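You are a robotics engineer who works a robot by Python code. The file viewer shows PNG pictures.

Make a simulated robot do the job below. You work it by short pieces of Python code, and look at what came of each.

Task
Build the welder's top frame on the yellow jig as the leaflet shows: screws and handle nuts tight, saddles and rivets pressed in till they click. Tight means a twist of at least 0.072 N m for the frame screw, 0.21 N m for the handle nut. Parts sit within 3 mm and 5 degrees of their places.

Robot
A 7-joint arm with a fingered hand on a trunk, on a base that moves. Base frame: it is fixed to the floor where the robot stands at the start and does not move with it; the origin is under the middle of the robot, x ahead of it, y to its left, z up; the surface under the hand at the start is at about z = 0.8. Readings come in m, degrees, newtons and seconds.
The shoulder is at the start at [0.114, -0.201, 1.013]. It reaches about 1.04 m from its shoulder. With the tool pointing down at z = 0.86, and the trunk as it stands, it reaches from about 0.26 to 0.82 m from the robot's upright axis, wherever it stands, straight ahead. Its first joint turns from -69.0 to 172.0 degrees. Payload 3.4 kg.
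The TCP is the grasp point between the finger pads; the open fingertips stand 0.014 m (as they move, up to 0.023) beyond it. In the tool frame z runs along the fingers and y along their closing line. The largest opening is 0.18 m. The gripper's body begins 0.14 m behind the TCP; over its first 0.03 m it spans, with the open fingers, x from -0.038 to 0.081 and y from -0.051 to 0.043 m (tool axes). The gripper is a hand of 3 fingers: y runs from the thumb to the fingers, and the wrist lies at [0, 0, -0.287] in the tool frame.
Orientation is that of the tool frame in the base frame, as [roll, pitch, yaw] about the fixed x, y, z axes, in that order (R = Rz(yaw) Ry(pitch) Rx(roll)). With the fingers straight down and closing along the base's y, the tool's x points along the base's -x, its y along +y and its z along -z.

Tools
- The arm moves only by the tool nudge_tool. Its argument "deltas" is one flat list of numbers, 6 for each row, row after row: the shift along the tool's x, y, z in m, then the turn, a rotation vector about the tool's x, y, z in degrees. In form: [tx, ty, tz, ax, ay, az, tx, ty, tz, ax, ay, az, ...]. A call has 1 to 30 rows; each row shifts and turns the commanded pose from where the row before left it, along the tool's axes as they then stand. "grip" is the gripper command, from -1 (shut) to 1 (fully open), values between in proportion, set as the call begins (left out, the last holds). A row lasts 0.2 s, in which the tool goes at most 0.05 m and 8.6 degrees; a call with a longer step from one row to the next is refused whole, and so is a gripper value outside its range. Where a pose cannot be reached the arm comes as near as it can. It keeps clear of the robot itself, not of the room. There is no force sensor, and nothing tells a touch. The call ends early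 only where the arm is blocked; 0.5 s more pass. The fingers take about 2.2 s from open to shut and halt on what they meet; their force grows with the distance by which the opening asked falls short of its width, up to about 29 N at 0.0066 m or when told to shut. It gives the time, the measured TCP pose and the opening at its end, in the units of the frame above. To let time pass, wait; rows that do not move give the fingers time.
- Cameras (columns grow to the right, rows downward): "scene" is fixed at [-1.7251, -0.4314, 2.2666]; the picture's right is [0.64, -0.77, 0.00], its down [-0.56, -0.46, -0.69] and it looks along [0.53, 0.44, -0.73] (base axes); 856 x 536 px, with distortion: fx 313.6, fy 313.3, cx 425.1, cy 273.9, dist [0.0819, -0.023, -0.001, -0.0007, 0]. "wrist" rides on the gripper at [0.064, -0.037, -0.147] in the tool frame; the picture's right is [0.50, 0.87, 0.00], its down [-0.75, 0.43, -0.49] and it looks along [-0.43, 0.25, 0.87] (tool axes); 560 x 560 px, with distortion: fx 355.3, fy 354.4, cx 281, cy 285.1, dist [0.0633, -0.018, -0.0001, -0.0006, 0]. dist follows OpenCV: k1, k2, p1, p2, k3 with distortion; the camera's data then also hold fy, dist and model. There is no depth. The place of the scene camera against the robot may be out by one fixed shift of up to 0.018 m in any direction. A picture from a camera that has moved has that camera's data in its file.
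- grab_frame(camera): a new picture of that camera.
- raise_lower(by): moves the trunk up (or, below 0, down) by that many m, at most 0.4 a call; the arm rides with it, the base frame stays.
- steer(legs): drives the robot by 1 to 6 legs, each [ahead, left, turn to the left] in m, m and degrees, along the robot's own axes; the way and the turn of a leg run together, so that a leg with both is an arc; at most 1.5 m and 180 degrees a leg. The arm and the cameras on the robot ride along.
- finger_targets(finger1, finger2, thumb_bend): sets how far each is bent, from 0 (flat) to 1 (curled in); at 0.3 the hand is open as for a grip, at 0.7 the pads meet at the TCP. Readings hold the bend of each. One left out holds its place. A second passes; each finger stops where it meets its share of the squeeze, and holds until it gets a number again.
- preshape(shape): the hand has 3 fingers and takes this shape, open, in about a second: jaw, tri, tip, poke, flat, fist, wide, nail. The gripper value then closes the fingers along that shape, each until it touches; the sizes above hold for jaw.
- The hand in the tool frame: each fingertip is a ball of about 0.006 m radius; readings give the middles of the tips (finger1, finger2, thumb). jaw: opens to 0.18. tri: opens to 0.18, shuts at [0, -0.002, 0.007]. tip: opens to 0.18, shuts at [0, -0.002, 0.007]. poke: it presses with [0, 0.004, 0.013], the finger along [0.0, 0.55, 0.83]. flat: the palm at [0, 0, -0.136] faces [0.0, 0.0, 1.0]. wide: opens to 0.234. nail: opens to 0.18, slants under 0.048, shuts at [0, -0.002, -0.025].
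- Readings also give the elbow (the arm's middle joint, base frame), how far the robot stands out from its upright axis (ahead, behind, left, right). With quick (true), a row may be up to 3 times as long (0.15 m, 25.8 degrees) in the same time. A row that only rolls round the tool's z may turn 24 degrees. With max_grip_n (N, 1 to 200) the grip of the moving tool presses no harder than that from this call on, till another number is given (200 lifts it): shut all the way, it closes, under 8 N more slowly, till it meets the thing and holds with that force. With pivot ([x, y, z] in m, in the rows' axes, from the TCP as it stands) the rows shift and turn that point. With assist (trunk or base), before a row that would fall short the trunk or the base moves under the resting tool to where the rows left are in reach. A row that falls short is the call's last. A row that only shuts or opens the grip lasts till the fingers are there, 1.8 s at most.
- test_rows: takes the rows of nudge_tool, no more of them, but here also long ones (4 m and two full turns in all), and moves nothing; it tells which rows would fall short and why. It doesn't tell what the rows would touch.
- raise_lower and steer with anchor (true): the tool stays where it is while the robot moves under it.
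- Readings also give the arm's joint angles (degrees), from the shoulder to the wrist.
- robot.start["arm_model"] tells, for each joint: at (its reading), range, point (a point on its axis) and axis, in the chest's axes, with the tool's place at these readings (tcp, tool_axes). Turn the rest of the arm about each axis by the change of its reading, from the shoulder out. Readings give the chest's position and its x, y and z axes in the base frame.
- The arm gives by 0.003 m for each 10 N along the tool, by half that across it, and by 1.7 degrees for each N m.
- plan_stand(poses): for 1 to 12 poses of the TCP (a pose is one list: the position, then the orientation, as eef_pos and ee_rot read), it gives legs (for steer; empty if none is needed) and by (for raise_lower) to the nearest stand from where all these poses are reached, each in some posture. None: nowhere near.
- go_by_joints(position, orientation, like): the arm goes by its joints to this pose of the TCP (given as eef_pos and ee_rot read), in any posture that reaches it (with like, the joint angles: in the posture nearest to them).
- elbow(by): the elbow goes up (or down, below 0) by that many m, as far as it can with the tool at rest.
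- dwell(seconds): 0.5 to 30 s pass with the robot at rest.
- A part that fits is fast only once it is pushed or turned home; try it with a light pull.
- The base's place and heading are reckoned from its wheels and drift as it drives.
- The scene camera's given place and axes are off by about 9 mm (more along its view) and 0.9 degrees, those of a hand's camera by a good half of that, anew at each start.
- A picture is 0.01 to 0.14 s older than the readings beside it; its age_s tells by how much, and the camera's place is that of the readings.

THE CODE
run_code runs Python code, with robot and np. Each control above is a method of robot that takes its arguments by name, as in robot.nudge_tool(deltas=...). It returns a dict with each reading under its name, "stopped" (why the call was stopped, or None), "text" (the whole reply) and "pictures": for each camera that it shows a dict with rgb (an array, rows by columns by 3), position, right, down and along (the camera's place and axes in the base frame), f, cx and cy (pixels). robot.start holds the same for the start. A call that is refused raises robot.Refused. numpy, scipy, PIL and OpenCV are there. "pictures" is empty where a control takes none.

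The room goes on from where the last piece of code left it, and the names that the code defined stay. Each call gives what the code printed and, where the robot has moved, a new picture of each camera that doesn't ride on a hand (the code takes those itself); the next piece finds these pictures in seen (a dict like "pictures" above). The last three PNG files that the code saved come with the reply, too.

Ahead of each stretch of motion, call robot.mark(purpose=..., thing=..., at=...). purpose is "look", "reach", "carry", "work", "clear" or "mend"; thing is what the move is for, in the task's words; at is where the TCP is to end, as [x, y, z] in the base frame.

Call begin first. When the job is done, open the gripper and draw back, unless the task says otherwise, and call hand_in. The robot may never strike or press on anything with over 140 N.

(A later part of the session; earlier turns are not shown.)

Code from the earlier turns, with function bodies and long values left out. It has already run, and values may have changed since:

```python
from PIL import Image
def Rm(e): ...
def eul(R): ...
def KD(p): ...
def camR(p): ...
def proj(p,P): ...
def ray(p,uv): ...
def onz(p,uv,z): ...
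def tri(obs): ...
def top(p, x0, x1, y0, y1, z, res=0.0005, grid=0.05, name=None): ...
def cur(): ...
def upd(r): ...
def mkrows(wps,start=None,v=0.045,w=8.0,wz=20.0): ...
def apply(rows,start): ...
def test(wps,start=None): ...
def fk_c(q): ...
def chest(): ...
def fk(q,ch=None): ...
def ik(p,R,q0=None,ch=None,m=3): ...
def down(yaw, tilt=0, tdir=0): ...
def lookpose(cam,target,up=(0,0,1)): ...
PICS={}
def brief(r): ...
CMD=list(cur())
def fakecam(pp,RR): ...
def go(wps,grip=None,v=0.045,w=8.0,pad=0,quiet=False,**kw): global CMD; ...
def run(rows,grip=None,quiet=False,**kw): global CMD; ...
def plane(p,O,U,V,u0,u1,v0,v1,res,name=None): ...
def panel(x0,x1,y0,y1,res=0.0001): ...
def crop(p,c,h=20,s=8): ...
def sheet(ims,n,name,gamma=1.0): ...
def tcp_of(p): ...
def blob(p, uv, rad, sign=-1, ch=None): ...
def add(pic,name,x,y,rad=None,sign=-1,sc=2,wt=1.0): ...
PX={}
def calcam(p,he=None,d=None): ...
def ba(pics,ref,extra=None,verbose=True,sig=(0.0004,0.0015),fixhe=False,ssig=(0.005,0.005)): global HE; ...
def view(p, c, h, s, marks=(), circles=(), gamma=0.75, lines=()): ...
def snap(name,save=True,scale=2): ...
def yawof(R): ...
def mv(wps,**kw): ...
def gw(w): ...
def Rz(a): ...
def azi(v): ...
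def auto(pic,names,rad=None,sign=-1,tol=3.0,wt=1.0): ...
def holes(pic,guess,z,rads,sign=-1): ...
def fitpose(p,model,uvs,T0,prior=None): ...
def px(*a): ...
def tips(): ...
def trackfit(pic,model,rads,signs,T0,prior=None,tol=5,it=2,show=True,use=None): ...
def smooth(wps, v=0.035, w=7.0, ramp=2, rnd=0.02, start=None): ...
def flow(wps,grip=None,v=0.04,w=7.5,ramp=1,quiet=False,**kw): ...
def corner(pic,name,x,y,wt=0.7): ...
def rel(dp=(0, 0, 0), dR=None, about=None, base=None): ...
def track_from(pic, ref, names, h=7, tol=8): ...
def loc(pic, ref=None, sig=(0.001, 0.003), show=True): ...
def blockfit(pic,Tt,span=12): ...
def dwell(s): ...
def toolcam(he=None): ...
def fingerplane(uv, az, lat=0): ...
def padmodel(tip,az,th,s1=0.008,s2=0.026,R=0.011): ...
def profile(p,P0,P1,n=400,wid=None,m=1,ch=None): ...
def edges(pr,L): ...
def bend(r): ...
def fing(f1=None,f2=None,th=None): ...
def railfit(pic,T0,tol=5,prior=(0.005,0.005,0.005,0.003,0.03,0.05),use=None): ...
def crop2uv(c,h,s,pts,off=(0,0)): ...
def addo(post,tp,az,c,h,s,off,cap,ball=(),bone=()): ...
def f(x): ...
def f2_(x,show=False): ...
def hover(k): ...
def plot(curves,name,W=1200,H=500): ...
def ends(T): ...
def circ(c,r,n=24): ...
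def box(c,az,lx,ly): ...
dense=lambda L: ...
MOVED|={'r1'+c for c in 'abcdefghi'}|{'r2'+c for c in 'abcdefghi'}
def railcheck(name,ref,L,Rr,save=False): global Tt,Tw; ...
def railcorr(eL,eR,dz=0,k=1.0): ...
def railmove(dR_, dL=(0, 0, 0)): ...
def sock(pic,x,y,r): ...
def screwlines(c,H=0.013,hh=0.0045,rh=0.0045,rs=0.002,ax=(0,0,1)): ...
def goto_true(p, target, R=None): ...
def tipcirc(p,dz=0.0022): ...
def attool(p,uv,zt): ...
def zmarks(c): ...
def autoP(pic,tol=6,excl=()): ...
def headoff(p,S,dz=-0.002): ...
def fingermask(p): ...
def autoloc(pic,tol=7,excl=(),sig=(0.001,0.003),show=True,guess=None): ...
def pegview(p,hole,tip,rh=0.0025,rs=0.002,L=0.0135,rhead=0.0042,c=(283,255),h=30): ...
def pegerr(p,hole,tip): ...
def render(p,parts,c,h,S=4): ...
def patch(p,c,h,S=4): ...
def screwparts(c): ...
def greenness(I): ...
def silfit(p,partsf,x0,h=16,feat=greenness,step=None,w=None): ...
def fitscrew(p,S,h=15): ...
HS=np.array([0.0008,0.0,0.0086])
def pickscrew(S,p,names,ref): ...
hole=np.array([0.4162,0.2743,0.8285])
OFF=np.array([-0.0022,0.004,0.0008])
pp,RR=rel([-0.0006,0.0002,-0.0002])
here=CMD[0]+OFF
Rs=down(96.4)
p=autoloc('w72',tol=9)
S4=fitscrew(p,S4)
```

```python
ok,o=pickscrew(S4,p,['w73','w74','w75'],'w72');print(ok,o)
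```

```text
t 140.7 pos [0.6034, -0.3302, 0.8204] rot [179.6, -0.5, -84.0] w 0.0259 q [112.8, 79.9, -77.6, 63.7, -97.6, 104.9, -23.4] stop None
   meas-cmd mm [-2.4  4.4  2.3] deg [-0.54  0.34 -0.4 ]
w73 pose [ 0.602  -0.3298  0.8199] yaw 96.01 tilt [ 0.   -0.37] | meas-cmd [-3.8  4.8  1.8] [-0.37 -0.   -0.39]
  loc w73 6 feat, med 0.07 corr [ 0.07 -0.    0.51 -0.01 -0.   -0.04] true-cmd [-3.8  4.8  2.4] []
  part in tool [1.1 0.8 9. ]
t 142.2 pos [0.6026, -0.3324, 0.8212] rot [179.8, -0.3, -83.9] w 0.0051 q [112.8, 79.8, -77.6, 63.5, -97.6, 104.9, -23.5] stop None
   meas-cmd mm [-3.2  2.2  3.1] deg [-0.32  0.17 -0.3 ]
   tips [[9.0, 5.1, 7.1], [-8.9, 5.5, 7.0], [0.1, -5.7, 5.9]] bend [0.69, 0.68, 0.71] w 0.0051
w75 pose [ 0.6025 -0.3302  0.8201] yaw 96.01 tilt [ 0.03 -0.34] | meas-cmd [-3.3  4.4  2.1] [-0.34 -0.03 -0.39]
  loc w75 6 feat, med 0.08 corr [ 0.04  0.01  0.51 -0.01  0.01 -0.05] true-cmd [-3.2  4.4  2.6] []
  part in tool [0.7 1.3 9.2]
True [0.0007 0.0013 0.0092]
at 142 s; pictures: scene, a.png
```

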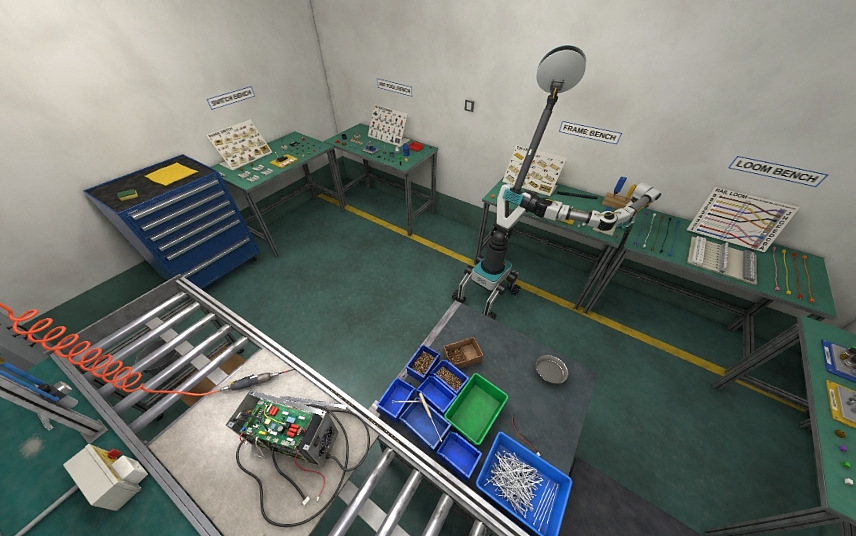

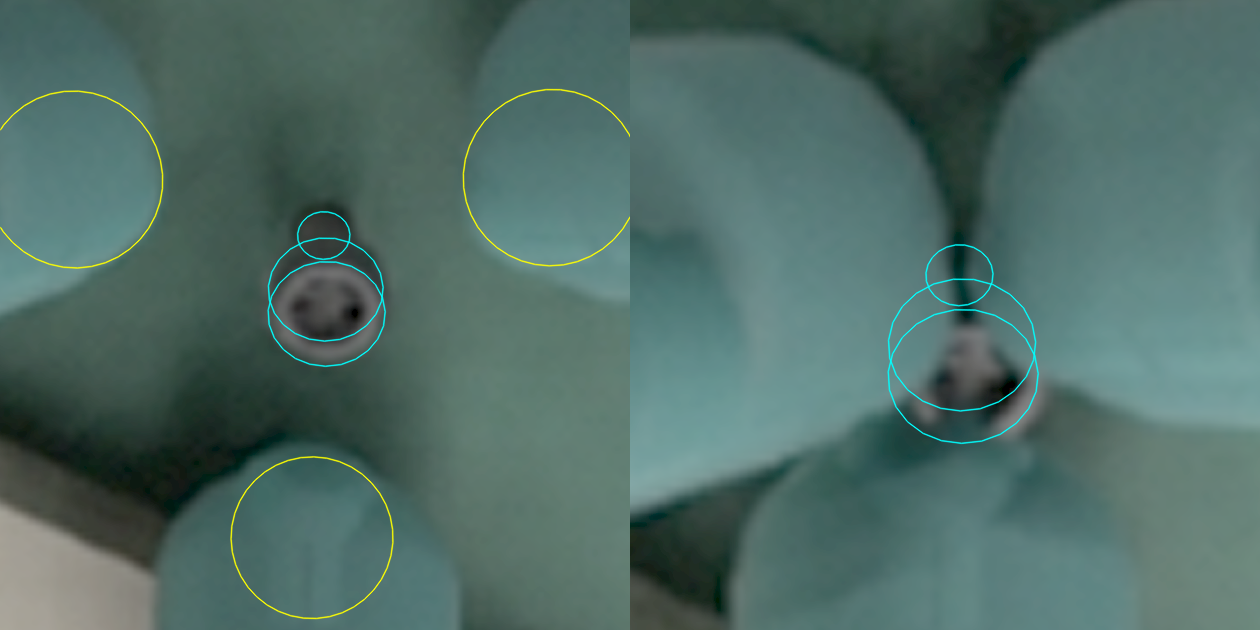

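```python
print({k:np.round(v,4).tolist() for k,v in PX.items()});print(MOVED, HS)
robot.mark(purpose='carry',thing='frame screw',at=[0.520,0.285,0.848])
pp,RR=rel((0,0,0.016));pp2,_=rel((0,0,0.06))
flow([(pp,RR,0.008),(pp2,RR,0.025)],ramp=0);tips()
p=snap('w76')
```

```text
{'AH1': [0.6035, 0.2575, 0.8162], 'AH2': [0.6024, 0.3095, 0.8162], 'Ac1': [0.6212, 0.2191, 0.8155], 'Ac2': [0.5874, 0.2187, 0.8154], 'Ac3': [0.5845, 0.3486, 0.8136], 'Ac4': [0.6183, 0.349, 0.8148], 'Ah1': [0.604, 0.2315, 0.8164], 'Ah2': [0.6018, 0.3356, 0.8164], 'Astud': [0.6029, 0.2836, 0.8793], 'C1': [0.5378, 0.3316, 0.8096], 'C2': [0.3717, 0.3124, 0.8094], 'C3': [0.5798, -0.0277, 0.8099], 'J1': [0.545, 0.3413, 0.8074], 'J2': [0.3622, 0.3196, 0.8083], 'J3': [0.5895, -0.0351, 0.8071], 'L1': [0.4934, 0.2823, 0.8207], 'L2': [0.4417, 0.2762, 0.8207], 'R1': [0.5253, 0.0104, 0.8199], 'hd1': [0.7465, 0.1979, 0.8127], 'lf': [0.6592, 0.2348, 0.8026], 'nut1': [0.4438, 0.43, 0.8185], 'r1a': [0.6353, 0.1865, 0.8093], 'r1b': [0.6367, 0.1757, 0.8092], 'r1c': [0.6383, 0.1646, 0.8093], 'r1d': [0.6472, 0.0993, 0.8093], 'r1e': [0.6553, 0.0399, 0.8094], 'r1g': [0.6727, -0.0849, 0.8092], 'r2a': [0.6782, 0.1993, 0.8094], 'r2b': [0.6795, 0.1884, 0.8092], 'r2c': [0.6808, 0.1775, 0.8093], 'r2d': [0.6886, 0.1119, 0.8093], 'r2e': [0.6955, 0.0524, 0.8094], 'r2g': [0.7104, -0.0727, 0.8092], 'sp1': [0.5265, 0.3855, 0.8339], 'BH1': [0.3676, 0.4324, 0.8164], 'BH2': [0.354, 0.4829, 0.8161], 'Bh1': [0.3741, 0.4073, 0.8163], 'Bh2': [0.3477, 0.5077, 0.8163], 'R2': [0.4737, 0.0041, 0.8194], 'Bstud': [0.3609, 0.4575, 0.8795], 'nut2': [0.3499, 0.5844, 0.8184], 'r1f': [0.6634, -0.0196, 0.8094], 'r2f': [0.7025, -0.0073, 0.8094], 'C4': [0.4141, -0.047, 0.8095], 'J4': [0.4064, -0.0561, 0.808], 'T1': [0.3938, 0.0777, 0.8092], 'T2': [0.4072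, 0.0794, 0.8089], 'r1h': [0.6738, -0.0957, 0.8095], 'r1i': [0.6756, -0.1066, 0.8093], 'r2h': [0.7115, -0.0837, 0.8095], 'r2i': [0.7127, -0.0946, 0.8095], 's1': [0.4715, -0.0783, 0.8147], 'T3': [0.3946, 0.1882, 0.8086], 'T4': [0.3807, 0.1863, 0.8095], 'sp2': [0.4813, 0.4874, 0.8341], 'LhF': [0.5196, 0.2848, 0.8263], 'LhN': [0.4164, 0.2742, 0.8265], 'LpFi': [0.5208, 0.2739, 0.8316], 'LpNi': [0.4177, 0.2633, 0.8318], 'Lstud': [0.4683, 0.2794, 0.8897], 'RhF': [0.5505, 0.0138, 0.8265], 'RhN': [0.4472, 0.0018, 0.8265], 'RpFi': [0.5493, 0.0248, 0.8317], 'RpFo': [0.5518, 0.0029, 0.8317], 'RpNi': [0.446, 0.0127, 0.8315], 'RpNo': [0.4486, -0.0092, 0.8316], 'Rstud': [0.4986, 0.0077, 0.8893], 'LHF': [0.4939, 0.2822, 0.8265], 'RHF': [0.5249, 0.0107, 0.8267], 'q1a': [0.6355, 0.1873, 0.8089], 'q1b': [0.6371, 0.1764, 0.8088], 'q1c': [0.6386, 0.1655, 0.8088], 'Fd': [0.5287, 0.2093, 0.8284], 'Fe': [0.5355, 0.1497, 0.8285], 'Ff': [0.5425, 0.0897, 0.8283], 'LHN': [0.4419, 0.2773, 0.826], 'Nd': [0.4248, 0.1975, 0.8281], 'Ne': [0.4317, 0.138, 0.8285], 'Nf': [0.4385, 0.0784, 0.8286], 'Nb': [0.4161, 0.2741, 0.8281], 'Nh': [0.4472, 0.0021, 0.8285], 'Fb': [0.5201, 0.2857, 0.828], 'Fh': [0.5512, 0.0132, 0.8284], 'RHN': [0.473, 0.0045, 0.8266], 'hRF': [0.5507, 0.0133, 0.8283], 'P1': [0.4683, -0.2064, 0.8093], 'P2': [0.4737, -0.2502, 0.8075], 'P3': [0.4786, -0.294, 0.8079], 'P4': [0.5123, -0.2017, 0.808], 'P5': [0.5173, -0.2452, 0.8077], 'P6': [0.5226, -0.289, 0.808], 'P7': [0.5561, -0.1964, 0.808], 'P8': [0.5611, -0.24, 0.8078], 'P9': [0.5664, -0.2838, 0.808], 'P10': [0.5995, -0.1911, 0.8079], 's2': [0.4195, -0.1882, 0.8131], 'v1': [0.539, -0.0937, 0.8209], 'hRN': [0.4474, 0.0016, 0.8285], 'hLN': [0.4161, 0.2735, 0.8285]}
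{'r2i', 'AH1', 'Ah1', 'Astud', 'r1e', 'r2e', 'r1d', 'Ac1', 'r1i', 'r1a', 'r1f', 'r2c', 'r2b', 'Ac4', 'Ac2', 'r1c', 'r2a', 'r1b', 'AH2', 'r2h', 'r1h', 'r1g', 'Ah2', 'r2f', 'Ac3', 'r2g', 'r2d'} [0.0008 0.     0.0086]
t 143.5 pos [0.6033, -0.3292, 0.881] rot [179.8, -0.3, -84.0] w 0.0047 q [122.6, 77.1, -79.6, 60.1, -100.4, 112.0, -25.0] stop None
   meas-cmd mm [-2.5  5.4  2.9] deg [-0.32  0.17 -0.4 ]
   tips [[9.0, 5.1, 7.1], [-7.9, 5.5, 7.0], [0.1, -5.7, 5.9]] bend [0.69, 0.69, 0.7] w 0.0047
w76 pose [ 0.603  -0.3283  0.8817] yaw 95.91 tilt [ 0.08 -0.32] | meas-cmd [-2.7  6.3  3.6] [-0.32 -0.08 -0.49]
at 143 s; pictures: scene, w76.png
```

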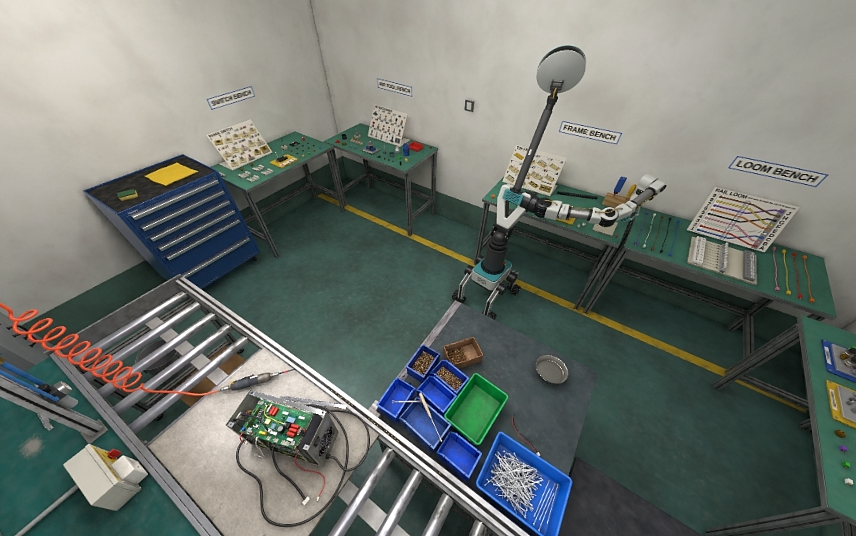

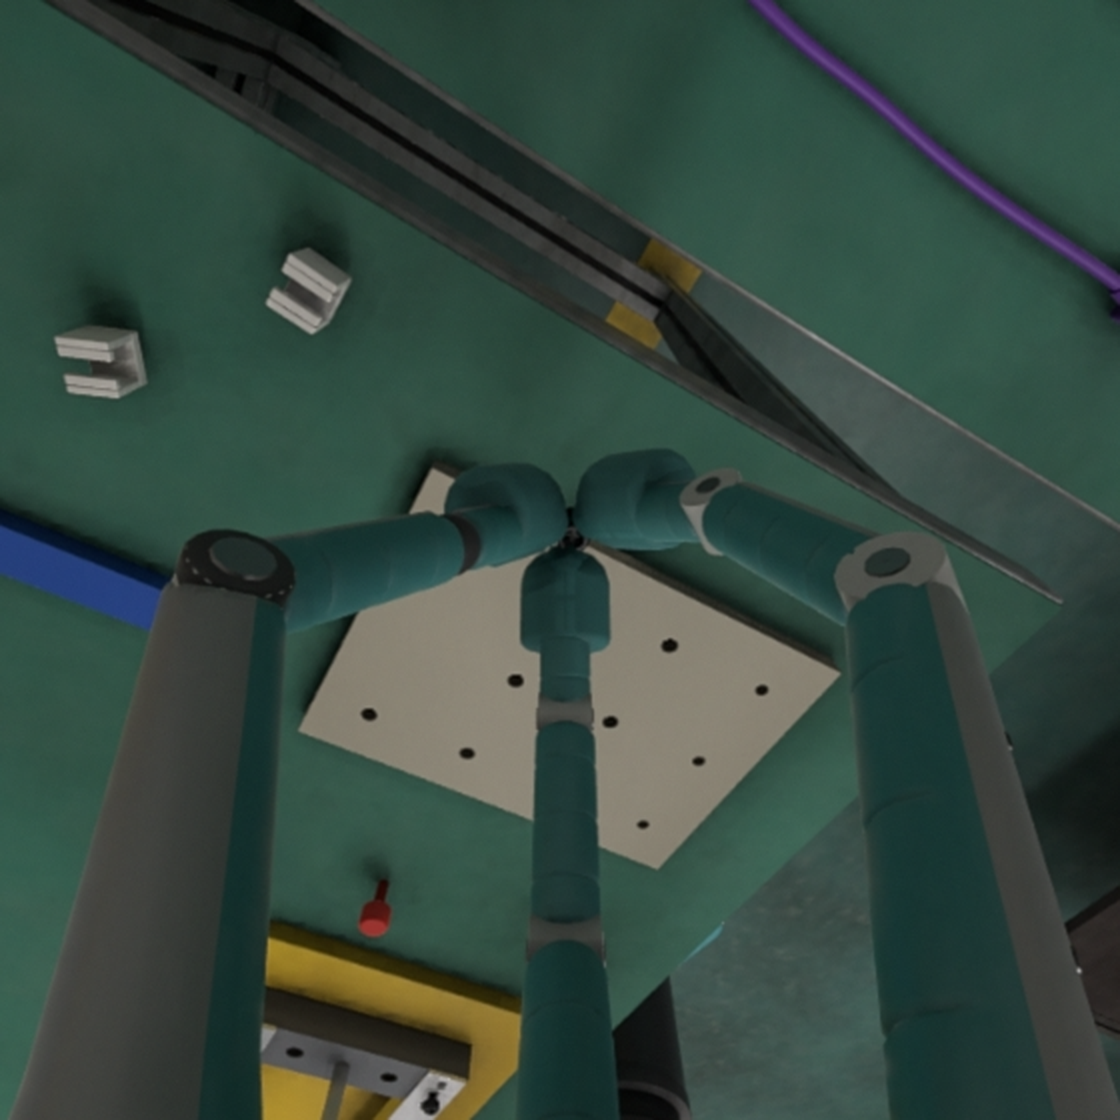

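```python
p=autoloc('w76',excl=('sp1','sp2','nut1'))
H4=np.array([0.5198,0.2852,0.8284]);Rs=down(96.4)
tip0=np.array([0.0007,0.0003,0.0205])
T4=H4+[0,0,0.004]-Rs@tip0;print(T4)
wps=[(np.array([0.585,-0.20,0.915]),Rs),(np.array([0.555,0.10,0.915]),Rs),(T4+[0.006,-0.03,0.045],Rs),(T4+[0,0,0.014],Rs,0.02),(T4,Rs,0.008)]
flow(wps,v=0.048);tips()
p=snap('w77',False);p=autoloc('w77',excl=('Fb',))
sheet(pegview(p,H4,tip0),2,'a.png')
```

```text
loc w76 8 feat, med 0.21 corr [-0.11 -0.69 -0.94  0.03  0.09  0.12] true-cmd [-2.8  5.6  2.7] [('P1', 1.3)]
    ['RHN', 'P1', 'P2', 'P3', 'P6', 'P7', 'P8', 'P10']
[0.52   0.2859 0.8529]
t 148.1 pos [0.5201, 0.2853, 0.8521] rot [-180.0, -0.2, -83.4] w 0.0045 q [124.3, 33.4, -87.9, 112.8, -74.1, 95.0, 73.7] stop None
   meas-cmd mm [-2.1  3.4  0. ] deg [-0.2  -0.02  0.2 ]
   tips [[7.7, 4.9, 6.8], [-7.9, 5.5, 7.0], [-0.3, -6.7, 6.9]] bend [0.69, 0.69, 0.69] w 0.0045
w77 pose [0.5193 0.2866 0.8526] yaw 96.39 tilt [ 0.22 -0.2 ] | meas-cmd [-2.9  4.7  0.5] [-0.2  -0.22 -0.01]
  loc w77 5 feat, med 0.23 corr [ 0.33 -0.27 -1.26  0.17 -0.13 -0.05] true-cmd [-2.6  4.4 -0.7] []
    ['Fd', 'Nd', 'sp1', 'sp2', 'nut1']
at 148 s; pictures: scene, a.png
```

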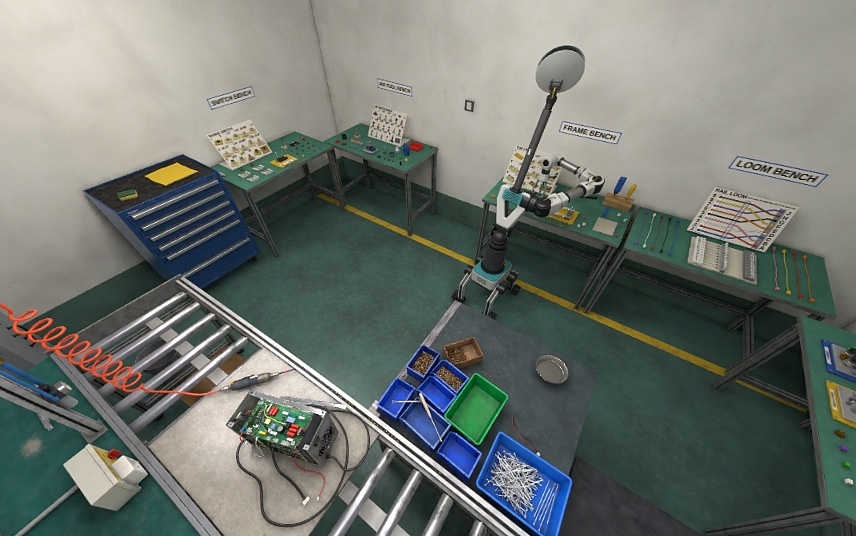

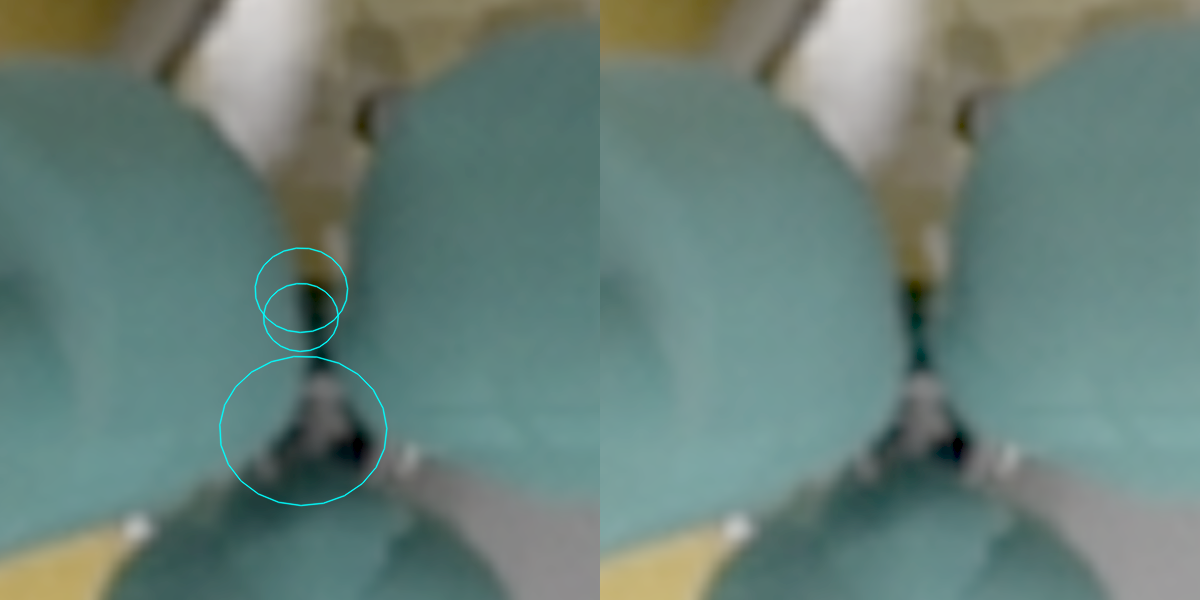

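```python
ks=['Fd','Nd','sp1','sp2','nut1','C1','C2','J1','J2','LHF','LHN','Lstud','LpFi','LpNi','hLN','Fe','Ne']
im=view(p,(280,280),280,2,marks=[PX[k] for k in ks]+[H4]);im.save('a.png')
im=view(p,(283,245),70,7,marks=[PX[k] for k in ks]+[H4],gamma=0.6);im.save('b.png')
print([ (k,np.round(proj(p,PX[k])[0],1)) for k in ks])
```

```text
[('Fd', array([369.8, 116.7])), ('Nd', array([536.1, 228.1])), ('sp1', array([179. , 368.6])), ('sp2', array([165.5, 477. ])), ('nut1', array([250.1, 437.5])), ('C1', array([215.2, 280.4])), ('C2', array([423.4, 380.4])), ('J1', array([197.8, 283.6])), ('J2', array([424.6, 390.9])), ('LHF', array([323.2, 273.7])), ('LHN', array([395.3, 313.3])), ('Lstud', array([389.7, 370. ])), ('LpFi', array([294.6, 239.6])), ('LpNi', array([445.7, 323.5])), ('hLN', array([431.9, 332.7])), ('Fe', array([473. , -46.7])), ('Ne', array([653.8, 112.4]))]
at 148 s; pictures: a.png, b.png
```

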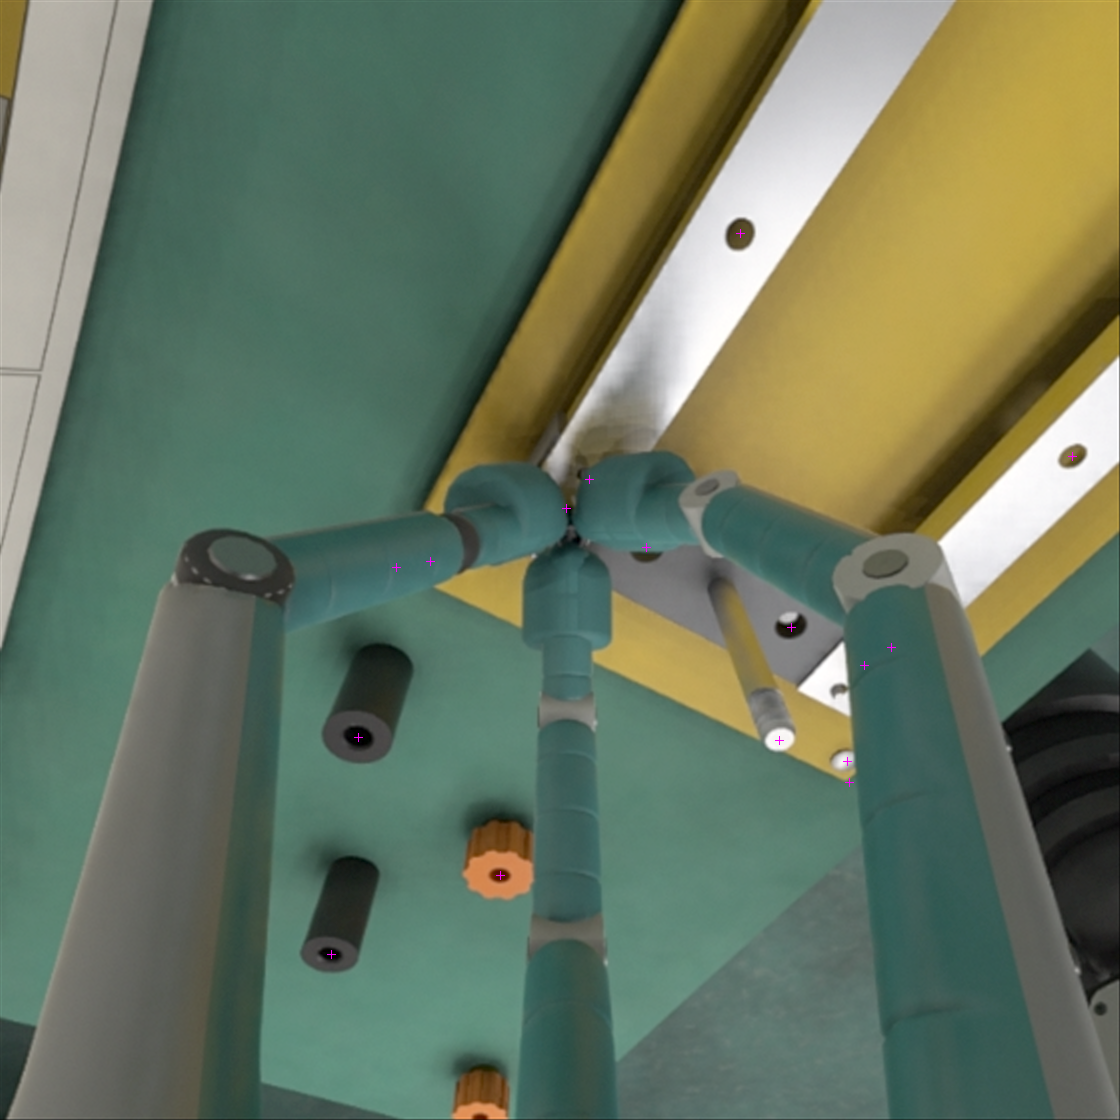

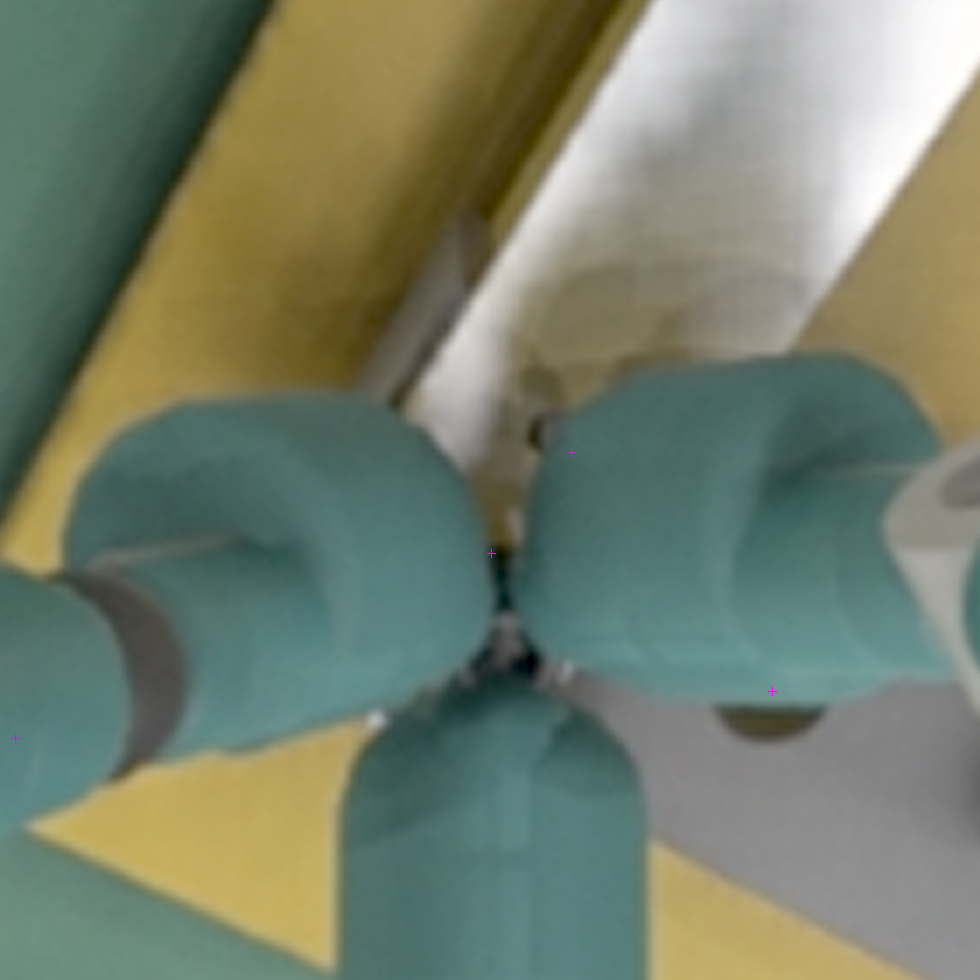

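```python
tip=attool(p,np.array([284.7,256.4]),0.0203);print(tip*1000);e=pegerr(p,H4,tip)
print(attool(p,np.array([285.4,268.0]),0.0068)*1000)
```

```text
[ 1.3823  0.9243 20.3   ]
  tip-hole [-0.8  -0.35  2.66]
[1.3802 1.137  6.8   ]
at 148 s; pictures: none, as the robot has not moved
```

```python
pp,RR=rel((0.0009,0.0003,-0.0015));flow([(pp,RR,0.002)],ramp=0)
p=snap('w78',False);p=loc('w78','w77');e=pegerr(p,H4,tip)
sheet(pegview(p,H4,tip),2,'a.png')
```

```text
t 148.6 pos [0.522, 0.2864, 0.8515] rot [-180.0, -0.2, -83.4] w 0.0045 q [124.2, 33.3, -88.0, 112.7, -74.2, 94.9, 73.6] stop None
   meas-cmd mm [-1.1  4.2  0.9] deg [-0.2  -0.02  0.2 ]
w78 pose [0.5202 0.2867 0.8504] yaw 96.36 tilt [ 0.19 -0.2 ] | meas-cmd [-2.9  4.5 -0.2] [-0.2  -0.19 -0.04]
  loc w78 5 feat, med 0.05 corr [ 0.57  0.03 -0.4   0.15 -0.09 -0.01] true-cmd [-2.4  4.5 -0.5] []
  tip-hole [0.27 0.07 1.35]
at 149 s; pictures: scene, a.png
```

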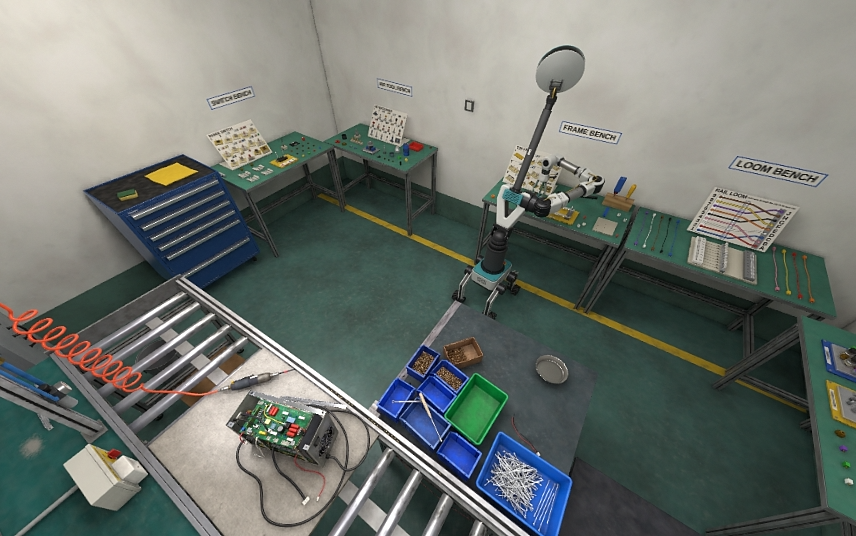

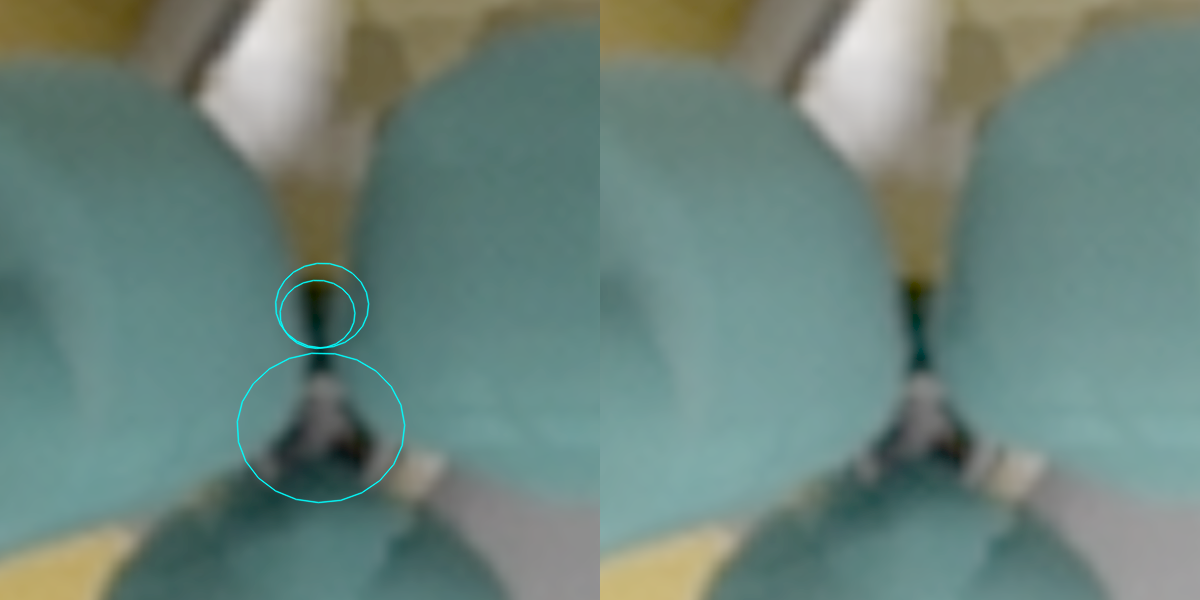

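```python
pp,RR=rel((-0.0001,0,-0.0043));flow([(pp,RR,0.002)],ramp=0);tips()
p=snap('w79',False);p=loc('w79','w77');e=pegerr(p,H4,tip)
sheet(pegview(p,H4,tip),2,'a.png')
```

```text
t 149.5 pos [0.5214, 0.2862, 0.8466] rot [-180.0, -0.2, -83.4] w 0.0045 q [123.9, 33.3, -88.2, 113.0, -74.6, 94.7, 73.8] stop None
   meas-cmd mm [-1.6  4.   0.3] deg [-0.2  -0.02  0.2 ]
   tips [[7.7, 4.9, 6.8], [-7.8, 5.0, 7.7], [-0.3, -6.7, 6.9]] bend [0.69, 0.69, 0.69] w 0.0045
w79 pose [0.5198 0.2865 0.8472] yaw 96.41 tilt [ 0.23 -0.29] | meas-cmd [-3.2  4.2  0.9] [-0.29 -0.23  0.01]
  loc w79 5 feat, med 0.04 corr [ 0.41  0.35 -1.17  0.19 -0.09 -0.04] true-cmd [-2.8  4.6 -0.2] []
  tip-hole [-0.24  0.11 -2.64]
at 150 s; pictures: scene, a.png
```

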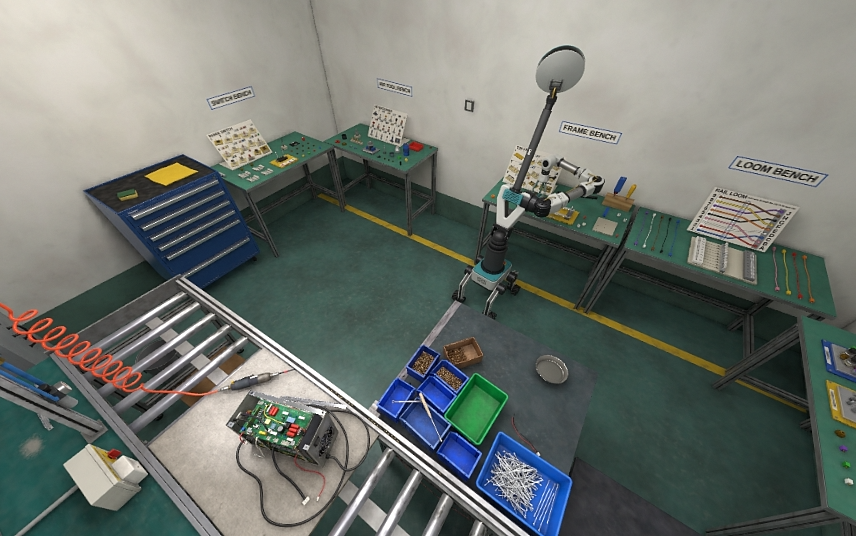

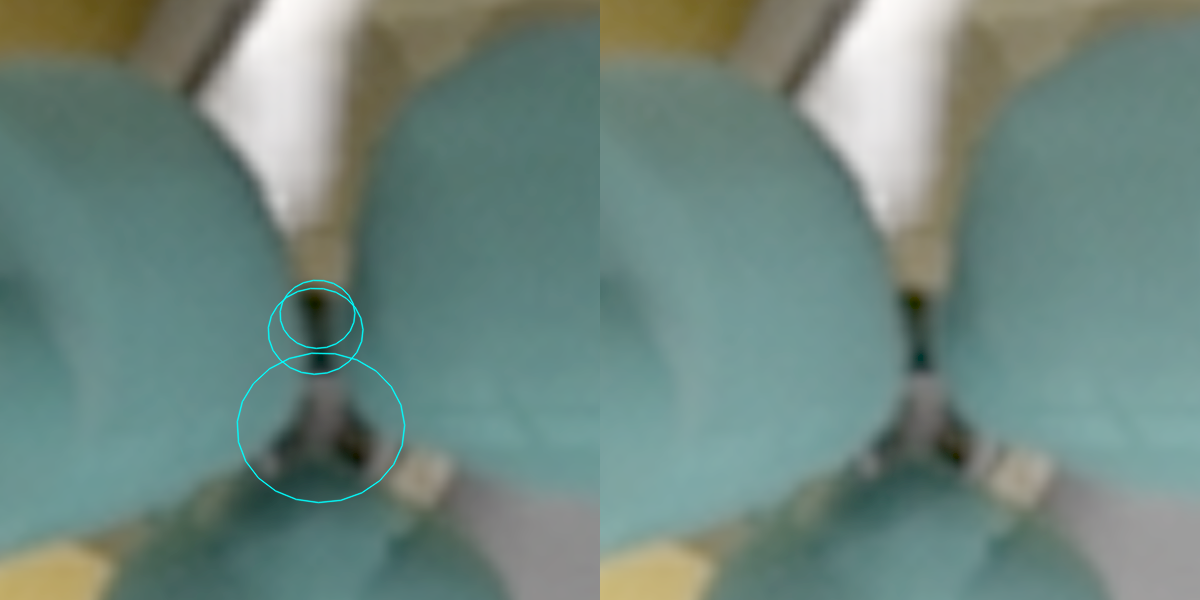

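```python
robot.mark(purpose='clear',thing='frame screw',at=[0.520,0.286,0.847])
run(np.zeros((1,6)),grip=gw(0.026))
p=snap('w80',False);p=loc('w80','w77')
sheet([view(p,(283,262),35,9,marks=zmarks(H4),lines=[circ(H4+[0,0,0.0093],0.0042)],gamma=0.55),view(p,(283,262),35,9,gamma=0.5)],2,'a.png')
```

```text
t 150.8 pos [0.5213, 0.2861, 0.8467] rot [-180.0, -0.2, -83.4] w 0.0253 q [123.9, 33.4, -88.2, 113.0, -74.6, 94.6, 73.8] stop None
   meas-cmd mm [-1.7  3.9  0.4] deg [-0.2  -0.02  0.2 ]
w80 pose [0.5198 0.2864 0.8473] yaw 96.40 tilt [ 0.27 -0.28] | meas-cmd [-3.2  4.2  1. ] [-0.28 -0.27  0.  ]
  loc w80 5 feat, med 0.06 corr [ 0.25  0.37 -1.29  0.21 -0.1  -0.04] true-cmd [-2.9  4.5 -0.3] []
at 151 s; pictures: scene, a.png
```

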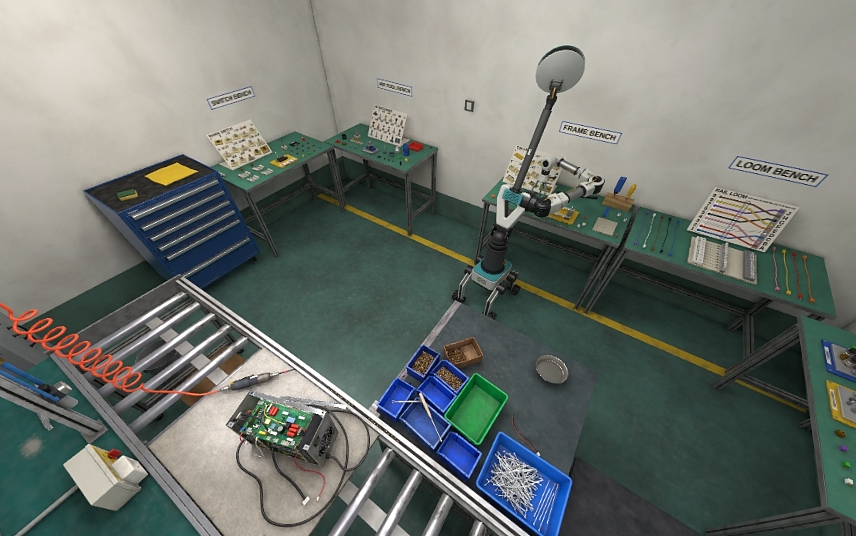

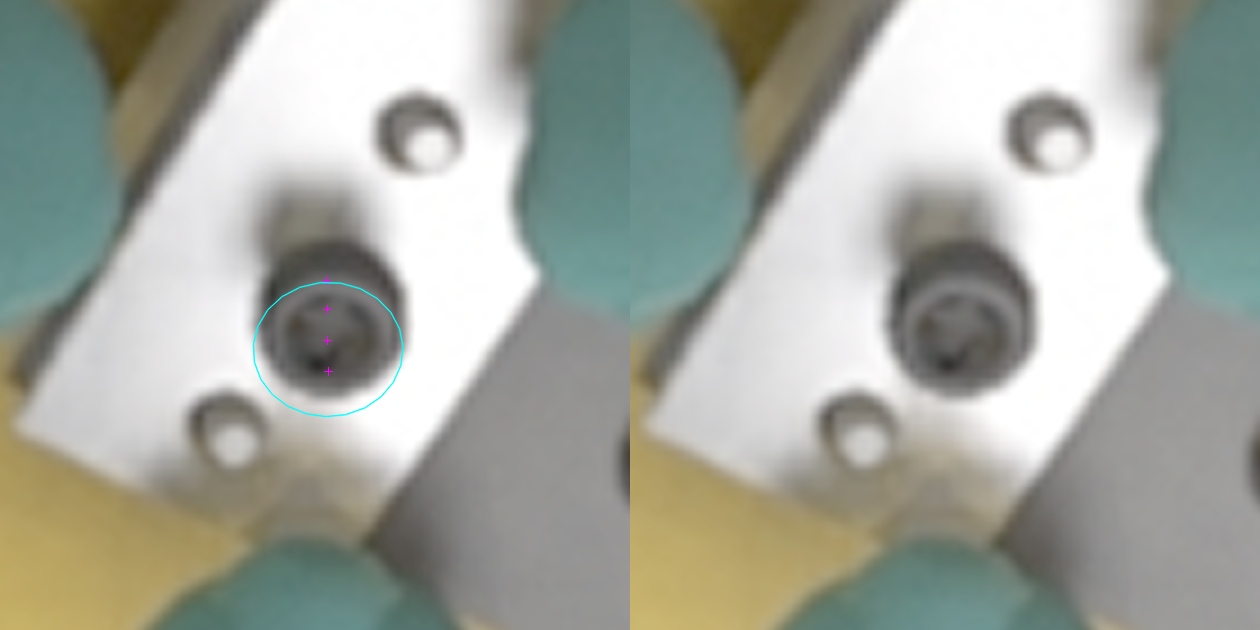

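```python
PX['hLF']=H4.copy()
ims=[];names=[]
for n,P0 in PICS.items():
    c=P0.get('cal') or calcam(P0)
    for X in ([0.85,-0.21,0.88],):
        d=np.array(X)-c['position']
        if d@c['along']<0.05: continue
        uv=proj(c,np.array(X))[0]
        ang=np.degrees(np.arccos(d@c['along']/np.linalg.norm(d)))
        if ang<55 and -60<uv[0]<620 and -60<uv[1]<620: names.append(n);print(n,np.round(uv),np.round(c['position'],3),round(np.linalg.norm(d),3))
import os;print([f for f in os.listdir('.') if f.endswith('.png')])
```

```text
w0 [104. 386.] [ 0.436 -0.186  1.226] 0.54
w64 [-48. 618.] [ 0.492 -0.433  1.   ] 0.439
['w15.png', 'w11.png', 's0.png', 'w2.png', 'w13.png', 'w60.png', 'w8.png', 'w12.png', 'w44.png', 't0.png', 'w34.png', 'w19.png', 'w25.png', 'a.png', 'w9.png', 'w6.png', 'w14.png', 'c.png', 'w10.png', 'w49.png', 'w33.png', 'w38.png', 'w43.png', 'w4.png', 'w30.png', 'w28.png', 'w31.png', 'w7.png', 'w57.png', 'w27.png', 'l0.png', 'w72.png', 'w20.png', 'w64.png', 'w76.png', 'w32.png', 'w23.png', 'w46.png', 'w53.png', 'w26.png', 'w35.png', 'w5.png', 'w68.png', 'w0.png', 'w3.png', 'w22.png', 't1.png', 'w1.png', 'w39.png', 'b.png', 'w40.png']
at 151 s; pictures: none, as the robot has not moved
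```

```python
c0=PICS['w0'].get('cal') or calcam(PICS['w0'])
view(c0,(100,380),100,5.5,gamma=0.7).save('a.png')
s=robot.grab_frame(camera='scene')['pictures']['scene']
Image.fromarray(s['rgb'][160:250,580:670]).resize((900,900),Image.BICUBIC).save('b.png')
```

```text
at 151 s; pictures: a.png, b.png
```

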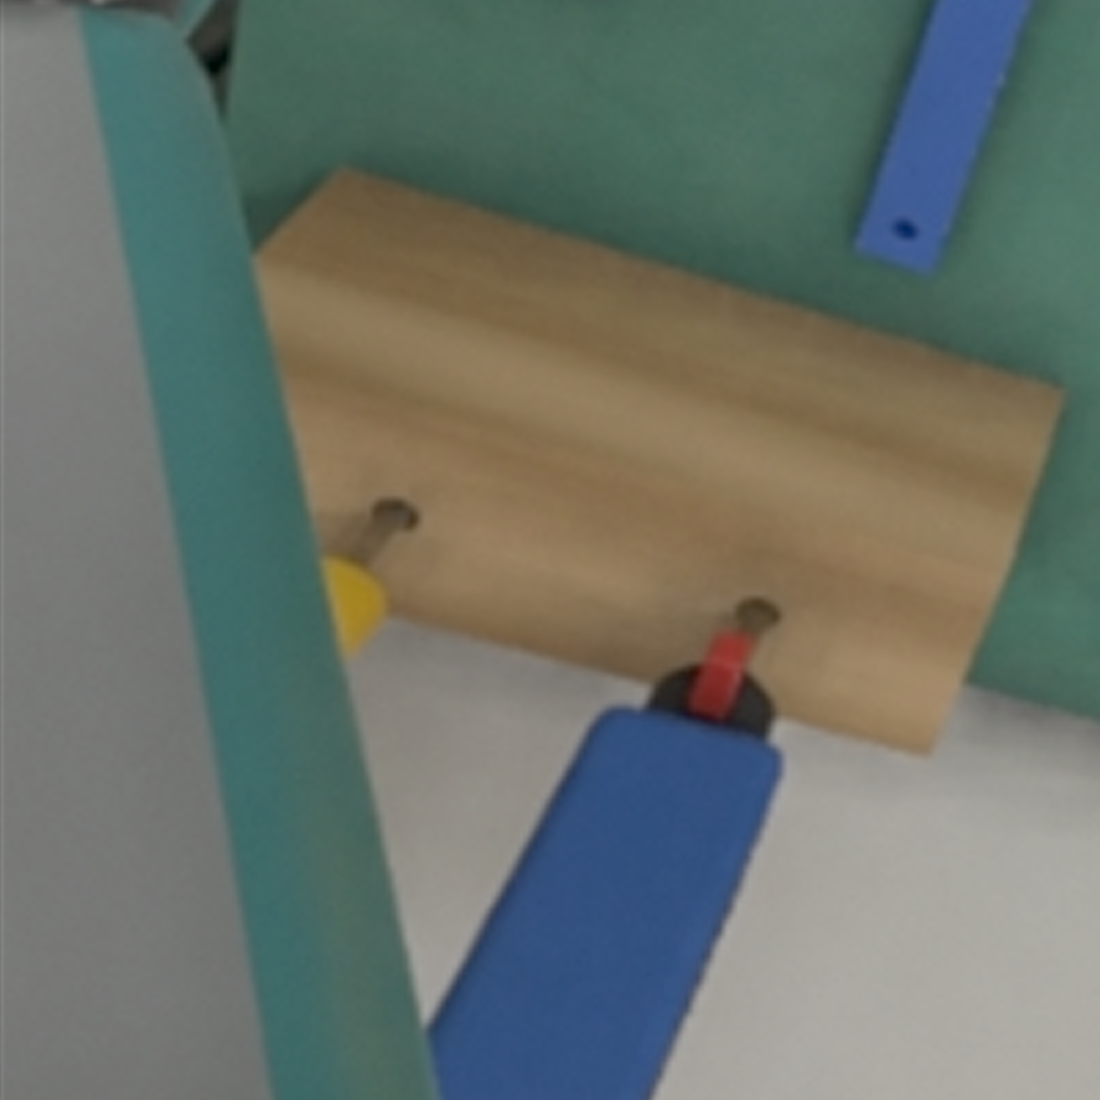

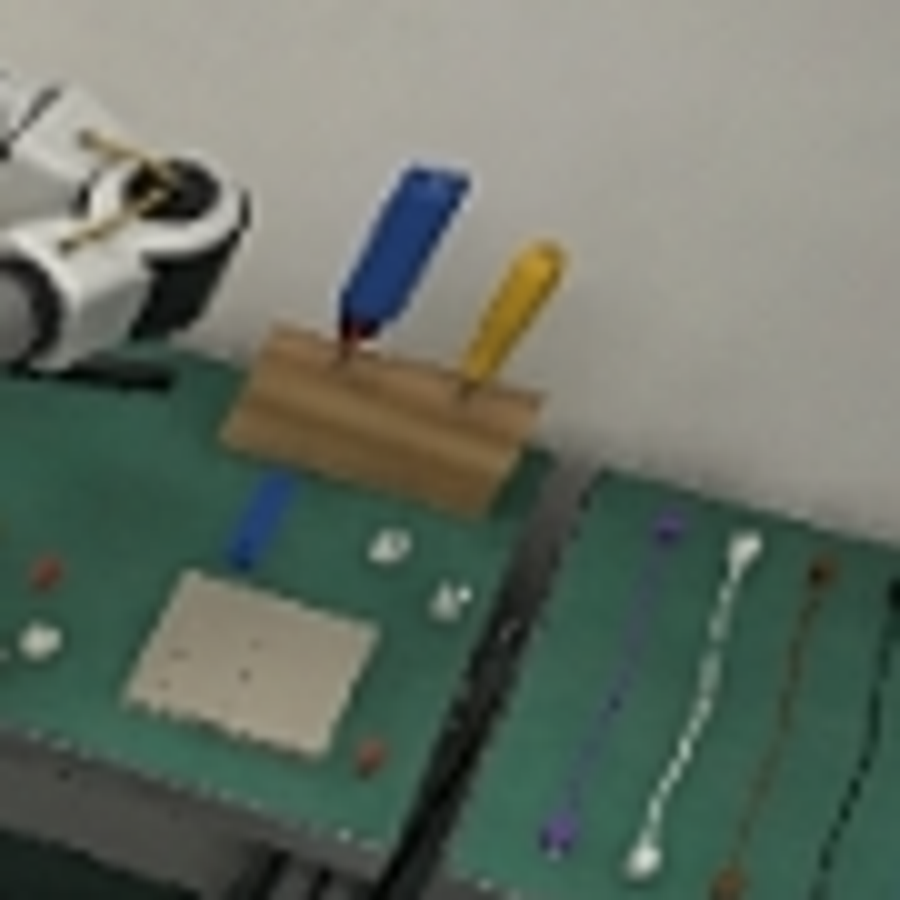

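View /tmp/l0.png

```text
The path /tmp/l0.png does not exist. Please provide a valid path.
```

```python
print(os.getcwd());im=Image.open('l0.png');print(im.size);im.save('a.png')
for n,P0 in PICS.items():
    c=P0.get('cal') or calcam(P0)
    X=np.array([0.72,0.45,0.95]);d=X-c['position']
    if d@c['along']<0.05: continue
    uv=proj(c,X)[0];ang=np.degrees(np.arccos(d@c['along']/np.linalg.norm(d)))
    if ang<50: print(n,np.round(uv),round(np.linalg.norm(d),3))
print(robot.start.keys())
```

```text
/workdir/runs/start0
(1467, 1034)
w0 [571. 539.] 0.749
w1 [415. 439.] 0.48
w2 [305. 297.] 0.365
w3 [160. 419.] 0.33
w4 [-70. 416.] 0.274
w4b [-68. 417.] 0.274
w8 [-107.  500.] 0.27
dict_keys(['stopped', 'text', 'time', 'eef_pos', 'ee_rot', 'gripper_width', 'shape', 'bend', 'fingertips', 'joint angles', 'elbow', 'trunk travel left (down, up)', 'robot x, y, heading', 'stands out', 'chest position', 'chest axes', 'pictures', 'arm_model'])
at 151 s; pictures: a.png
```

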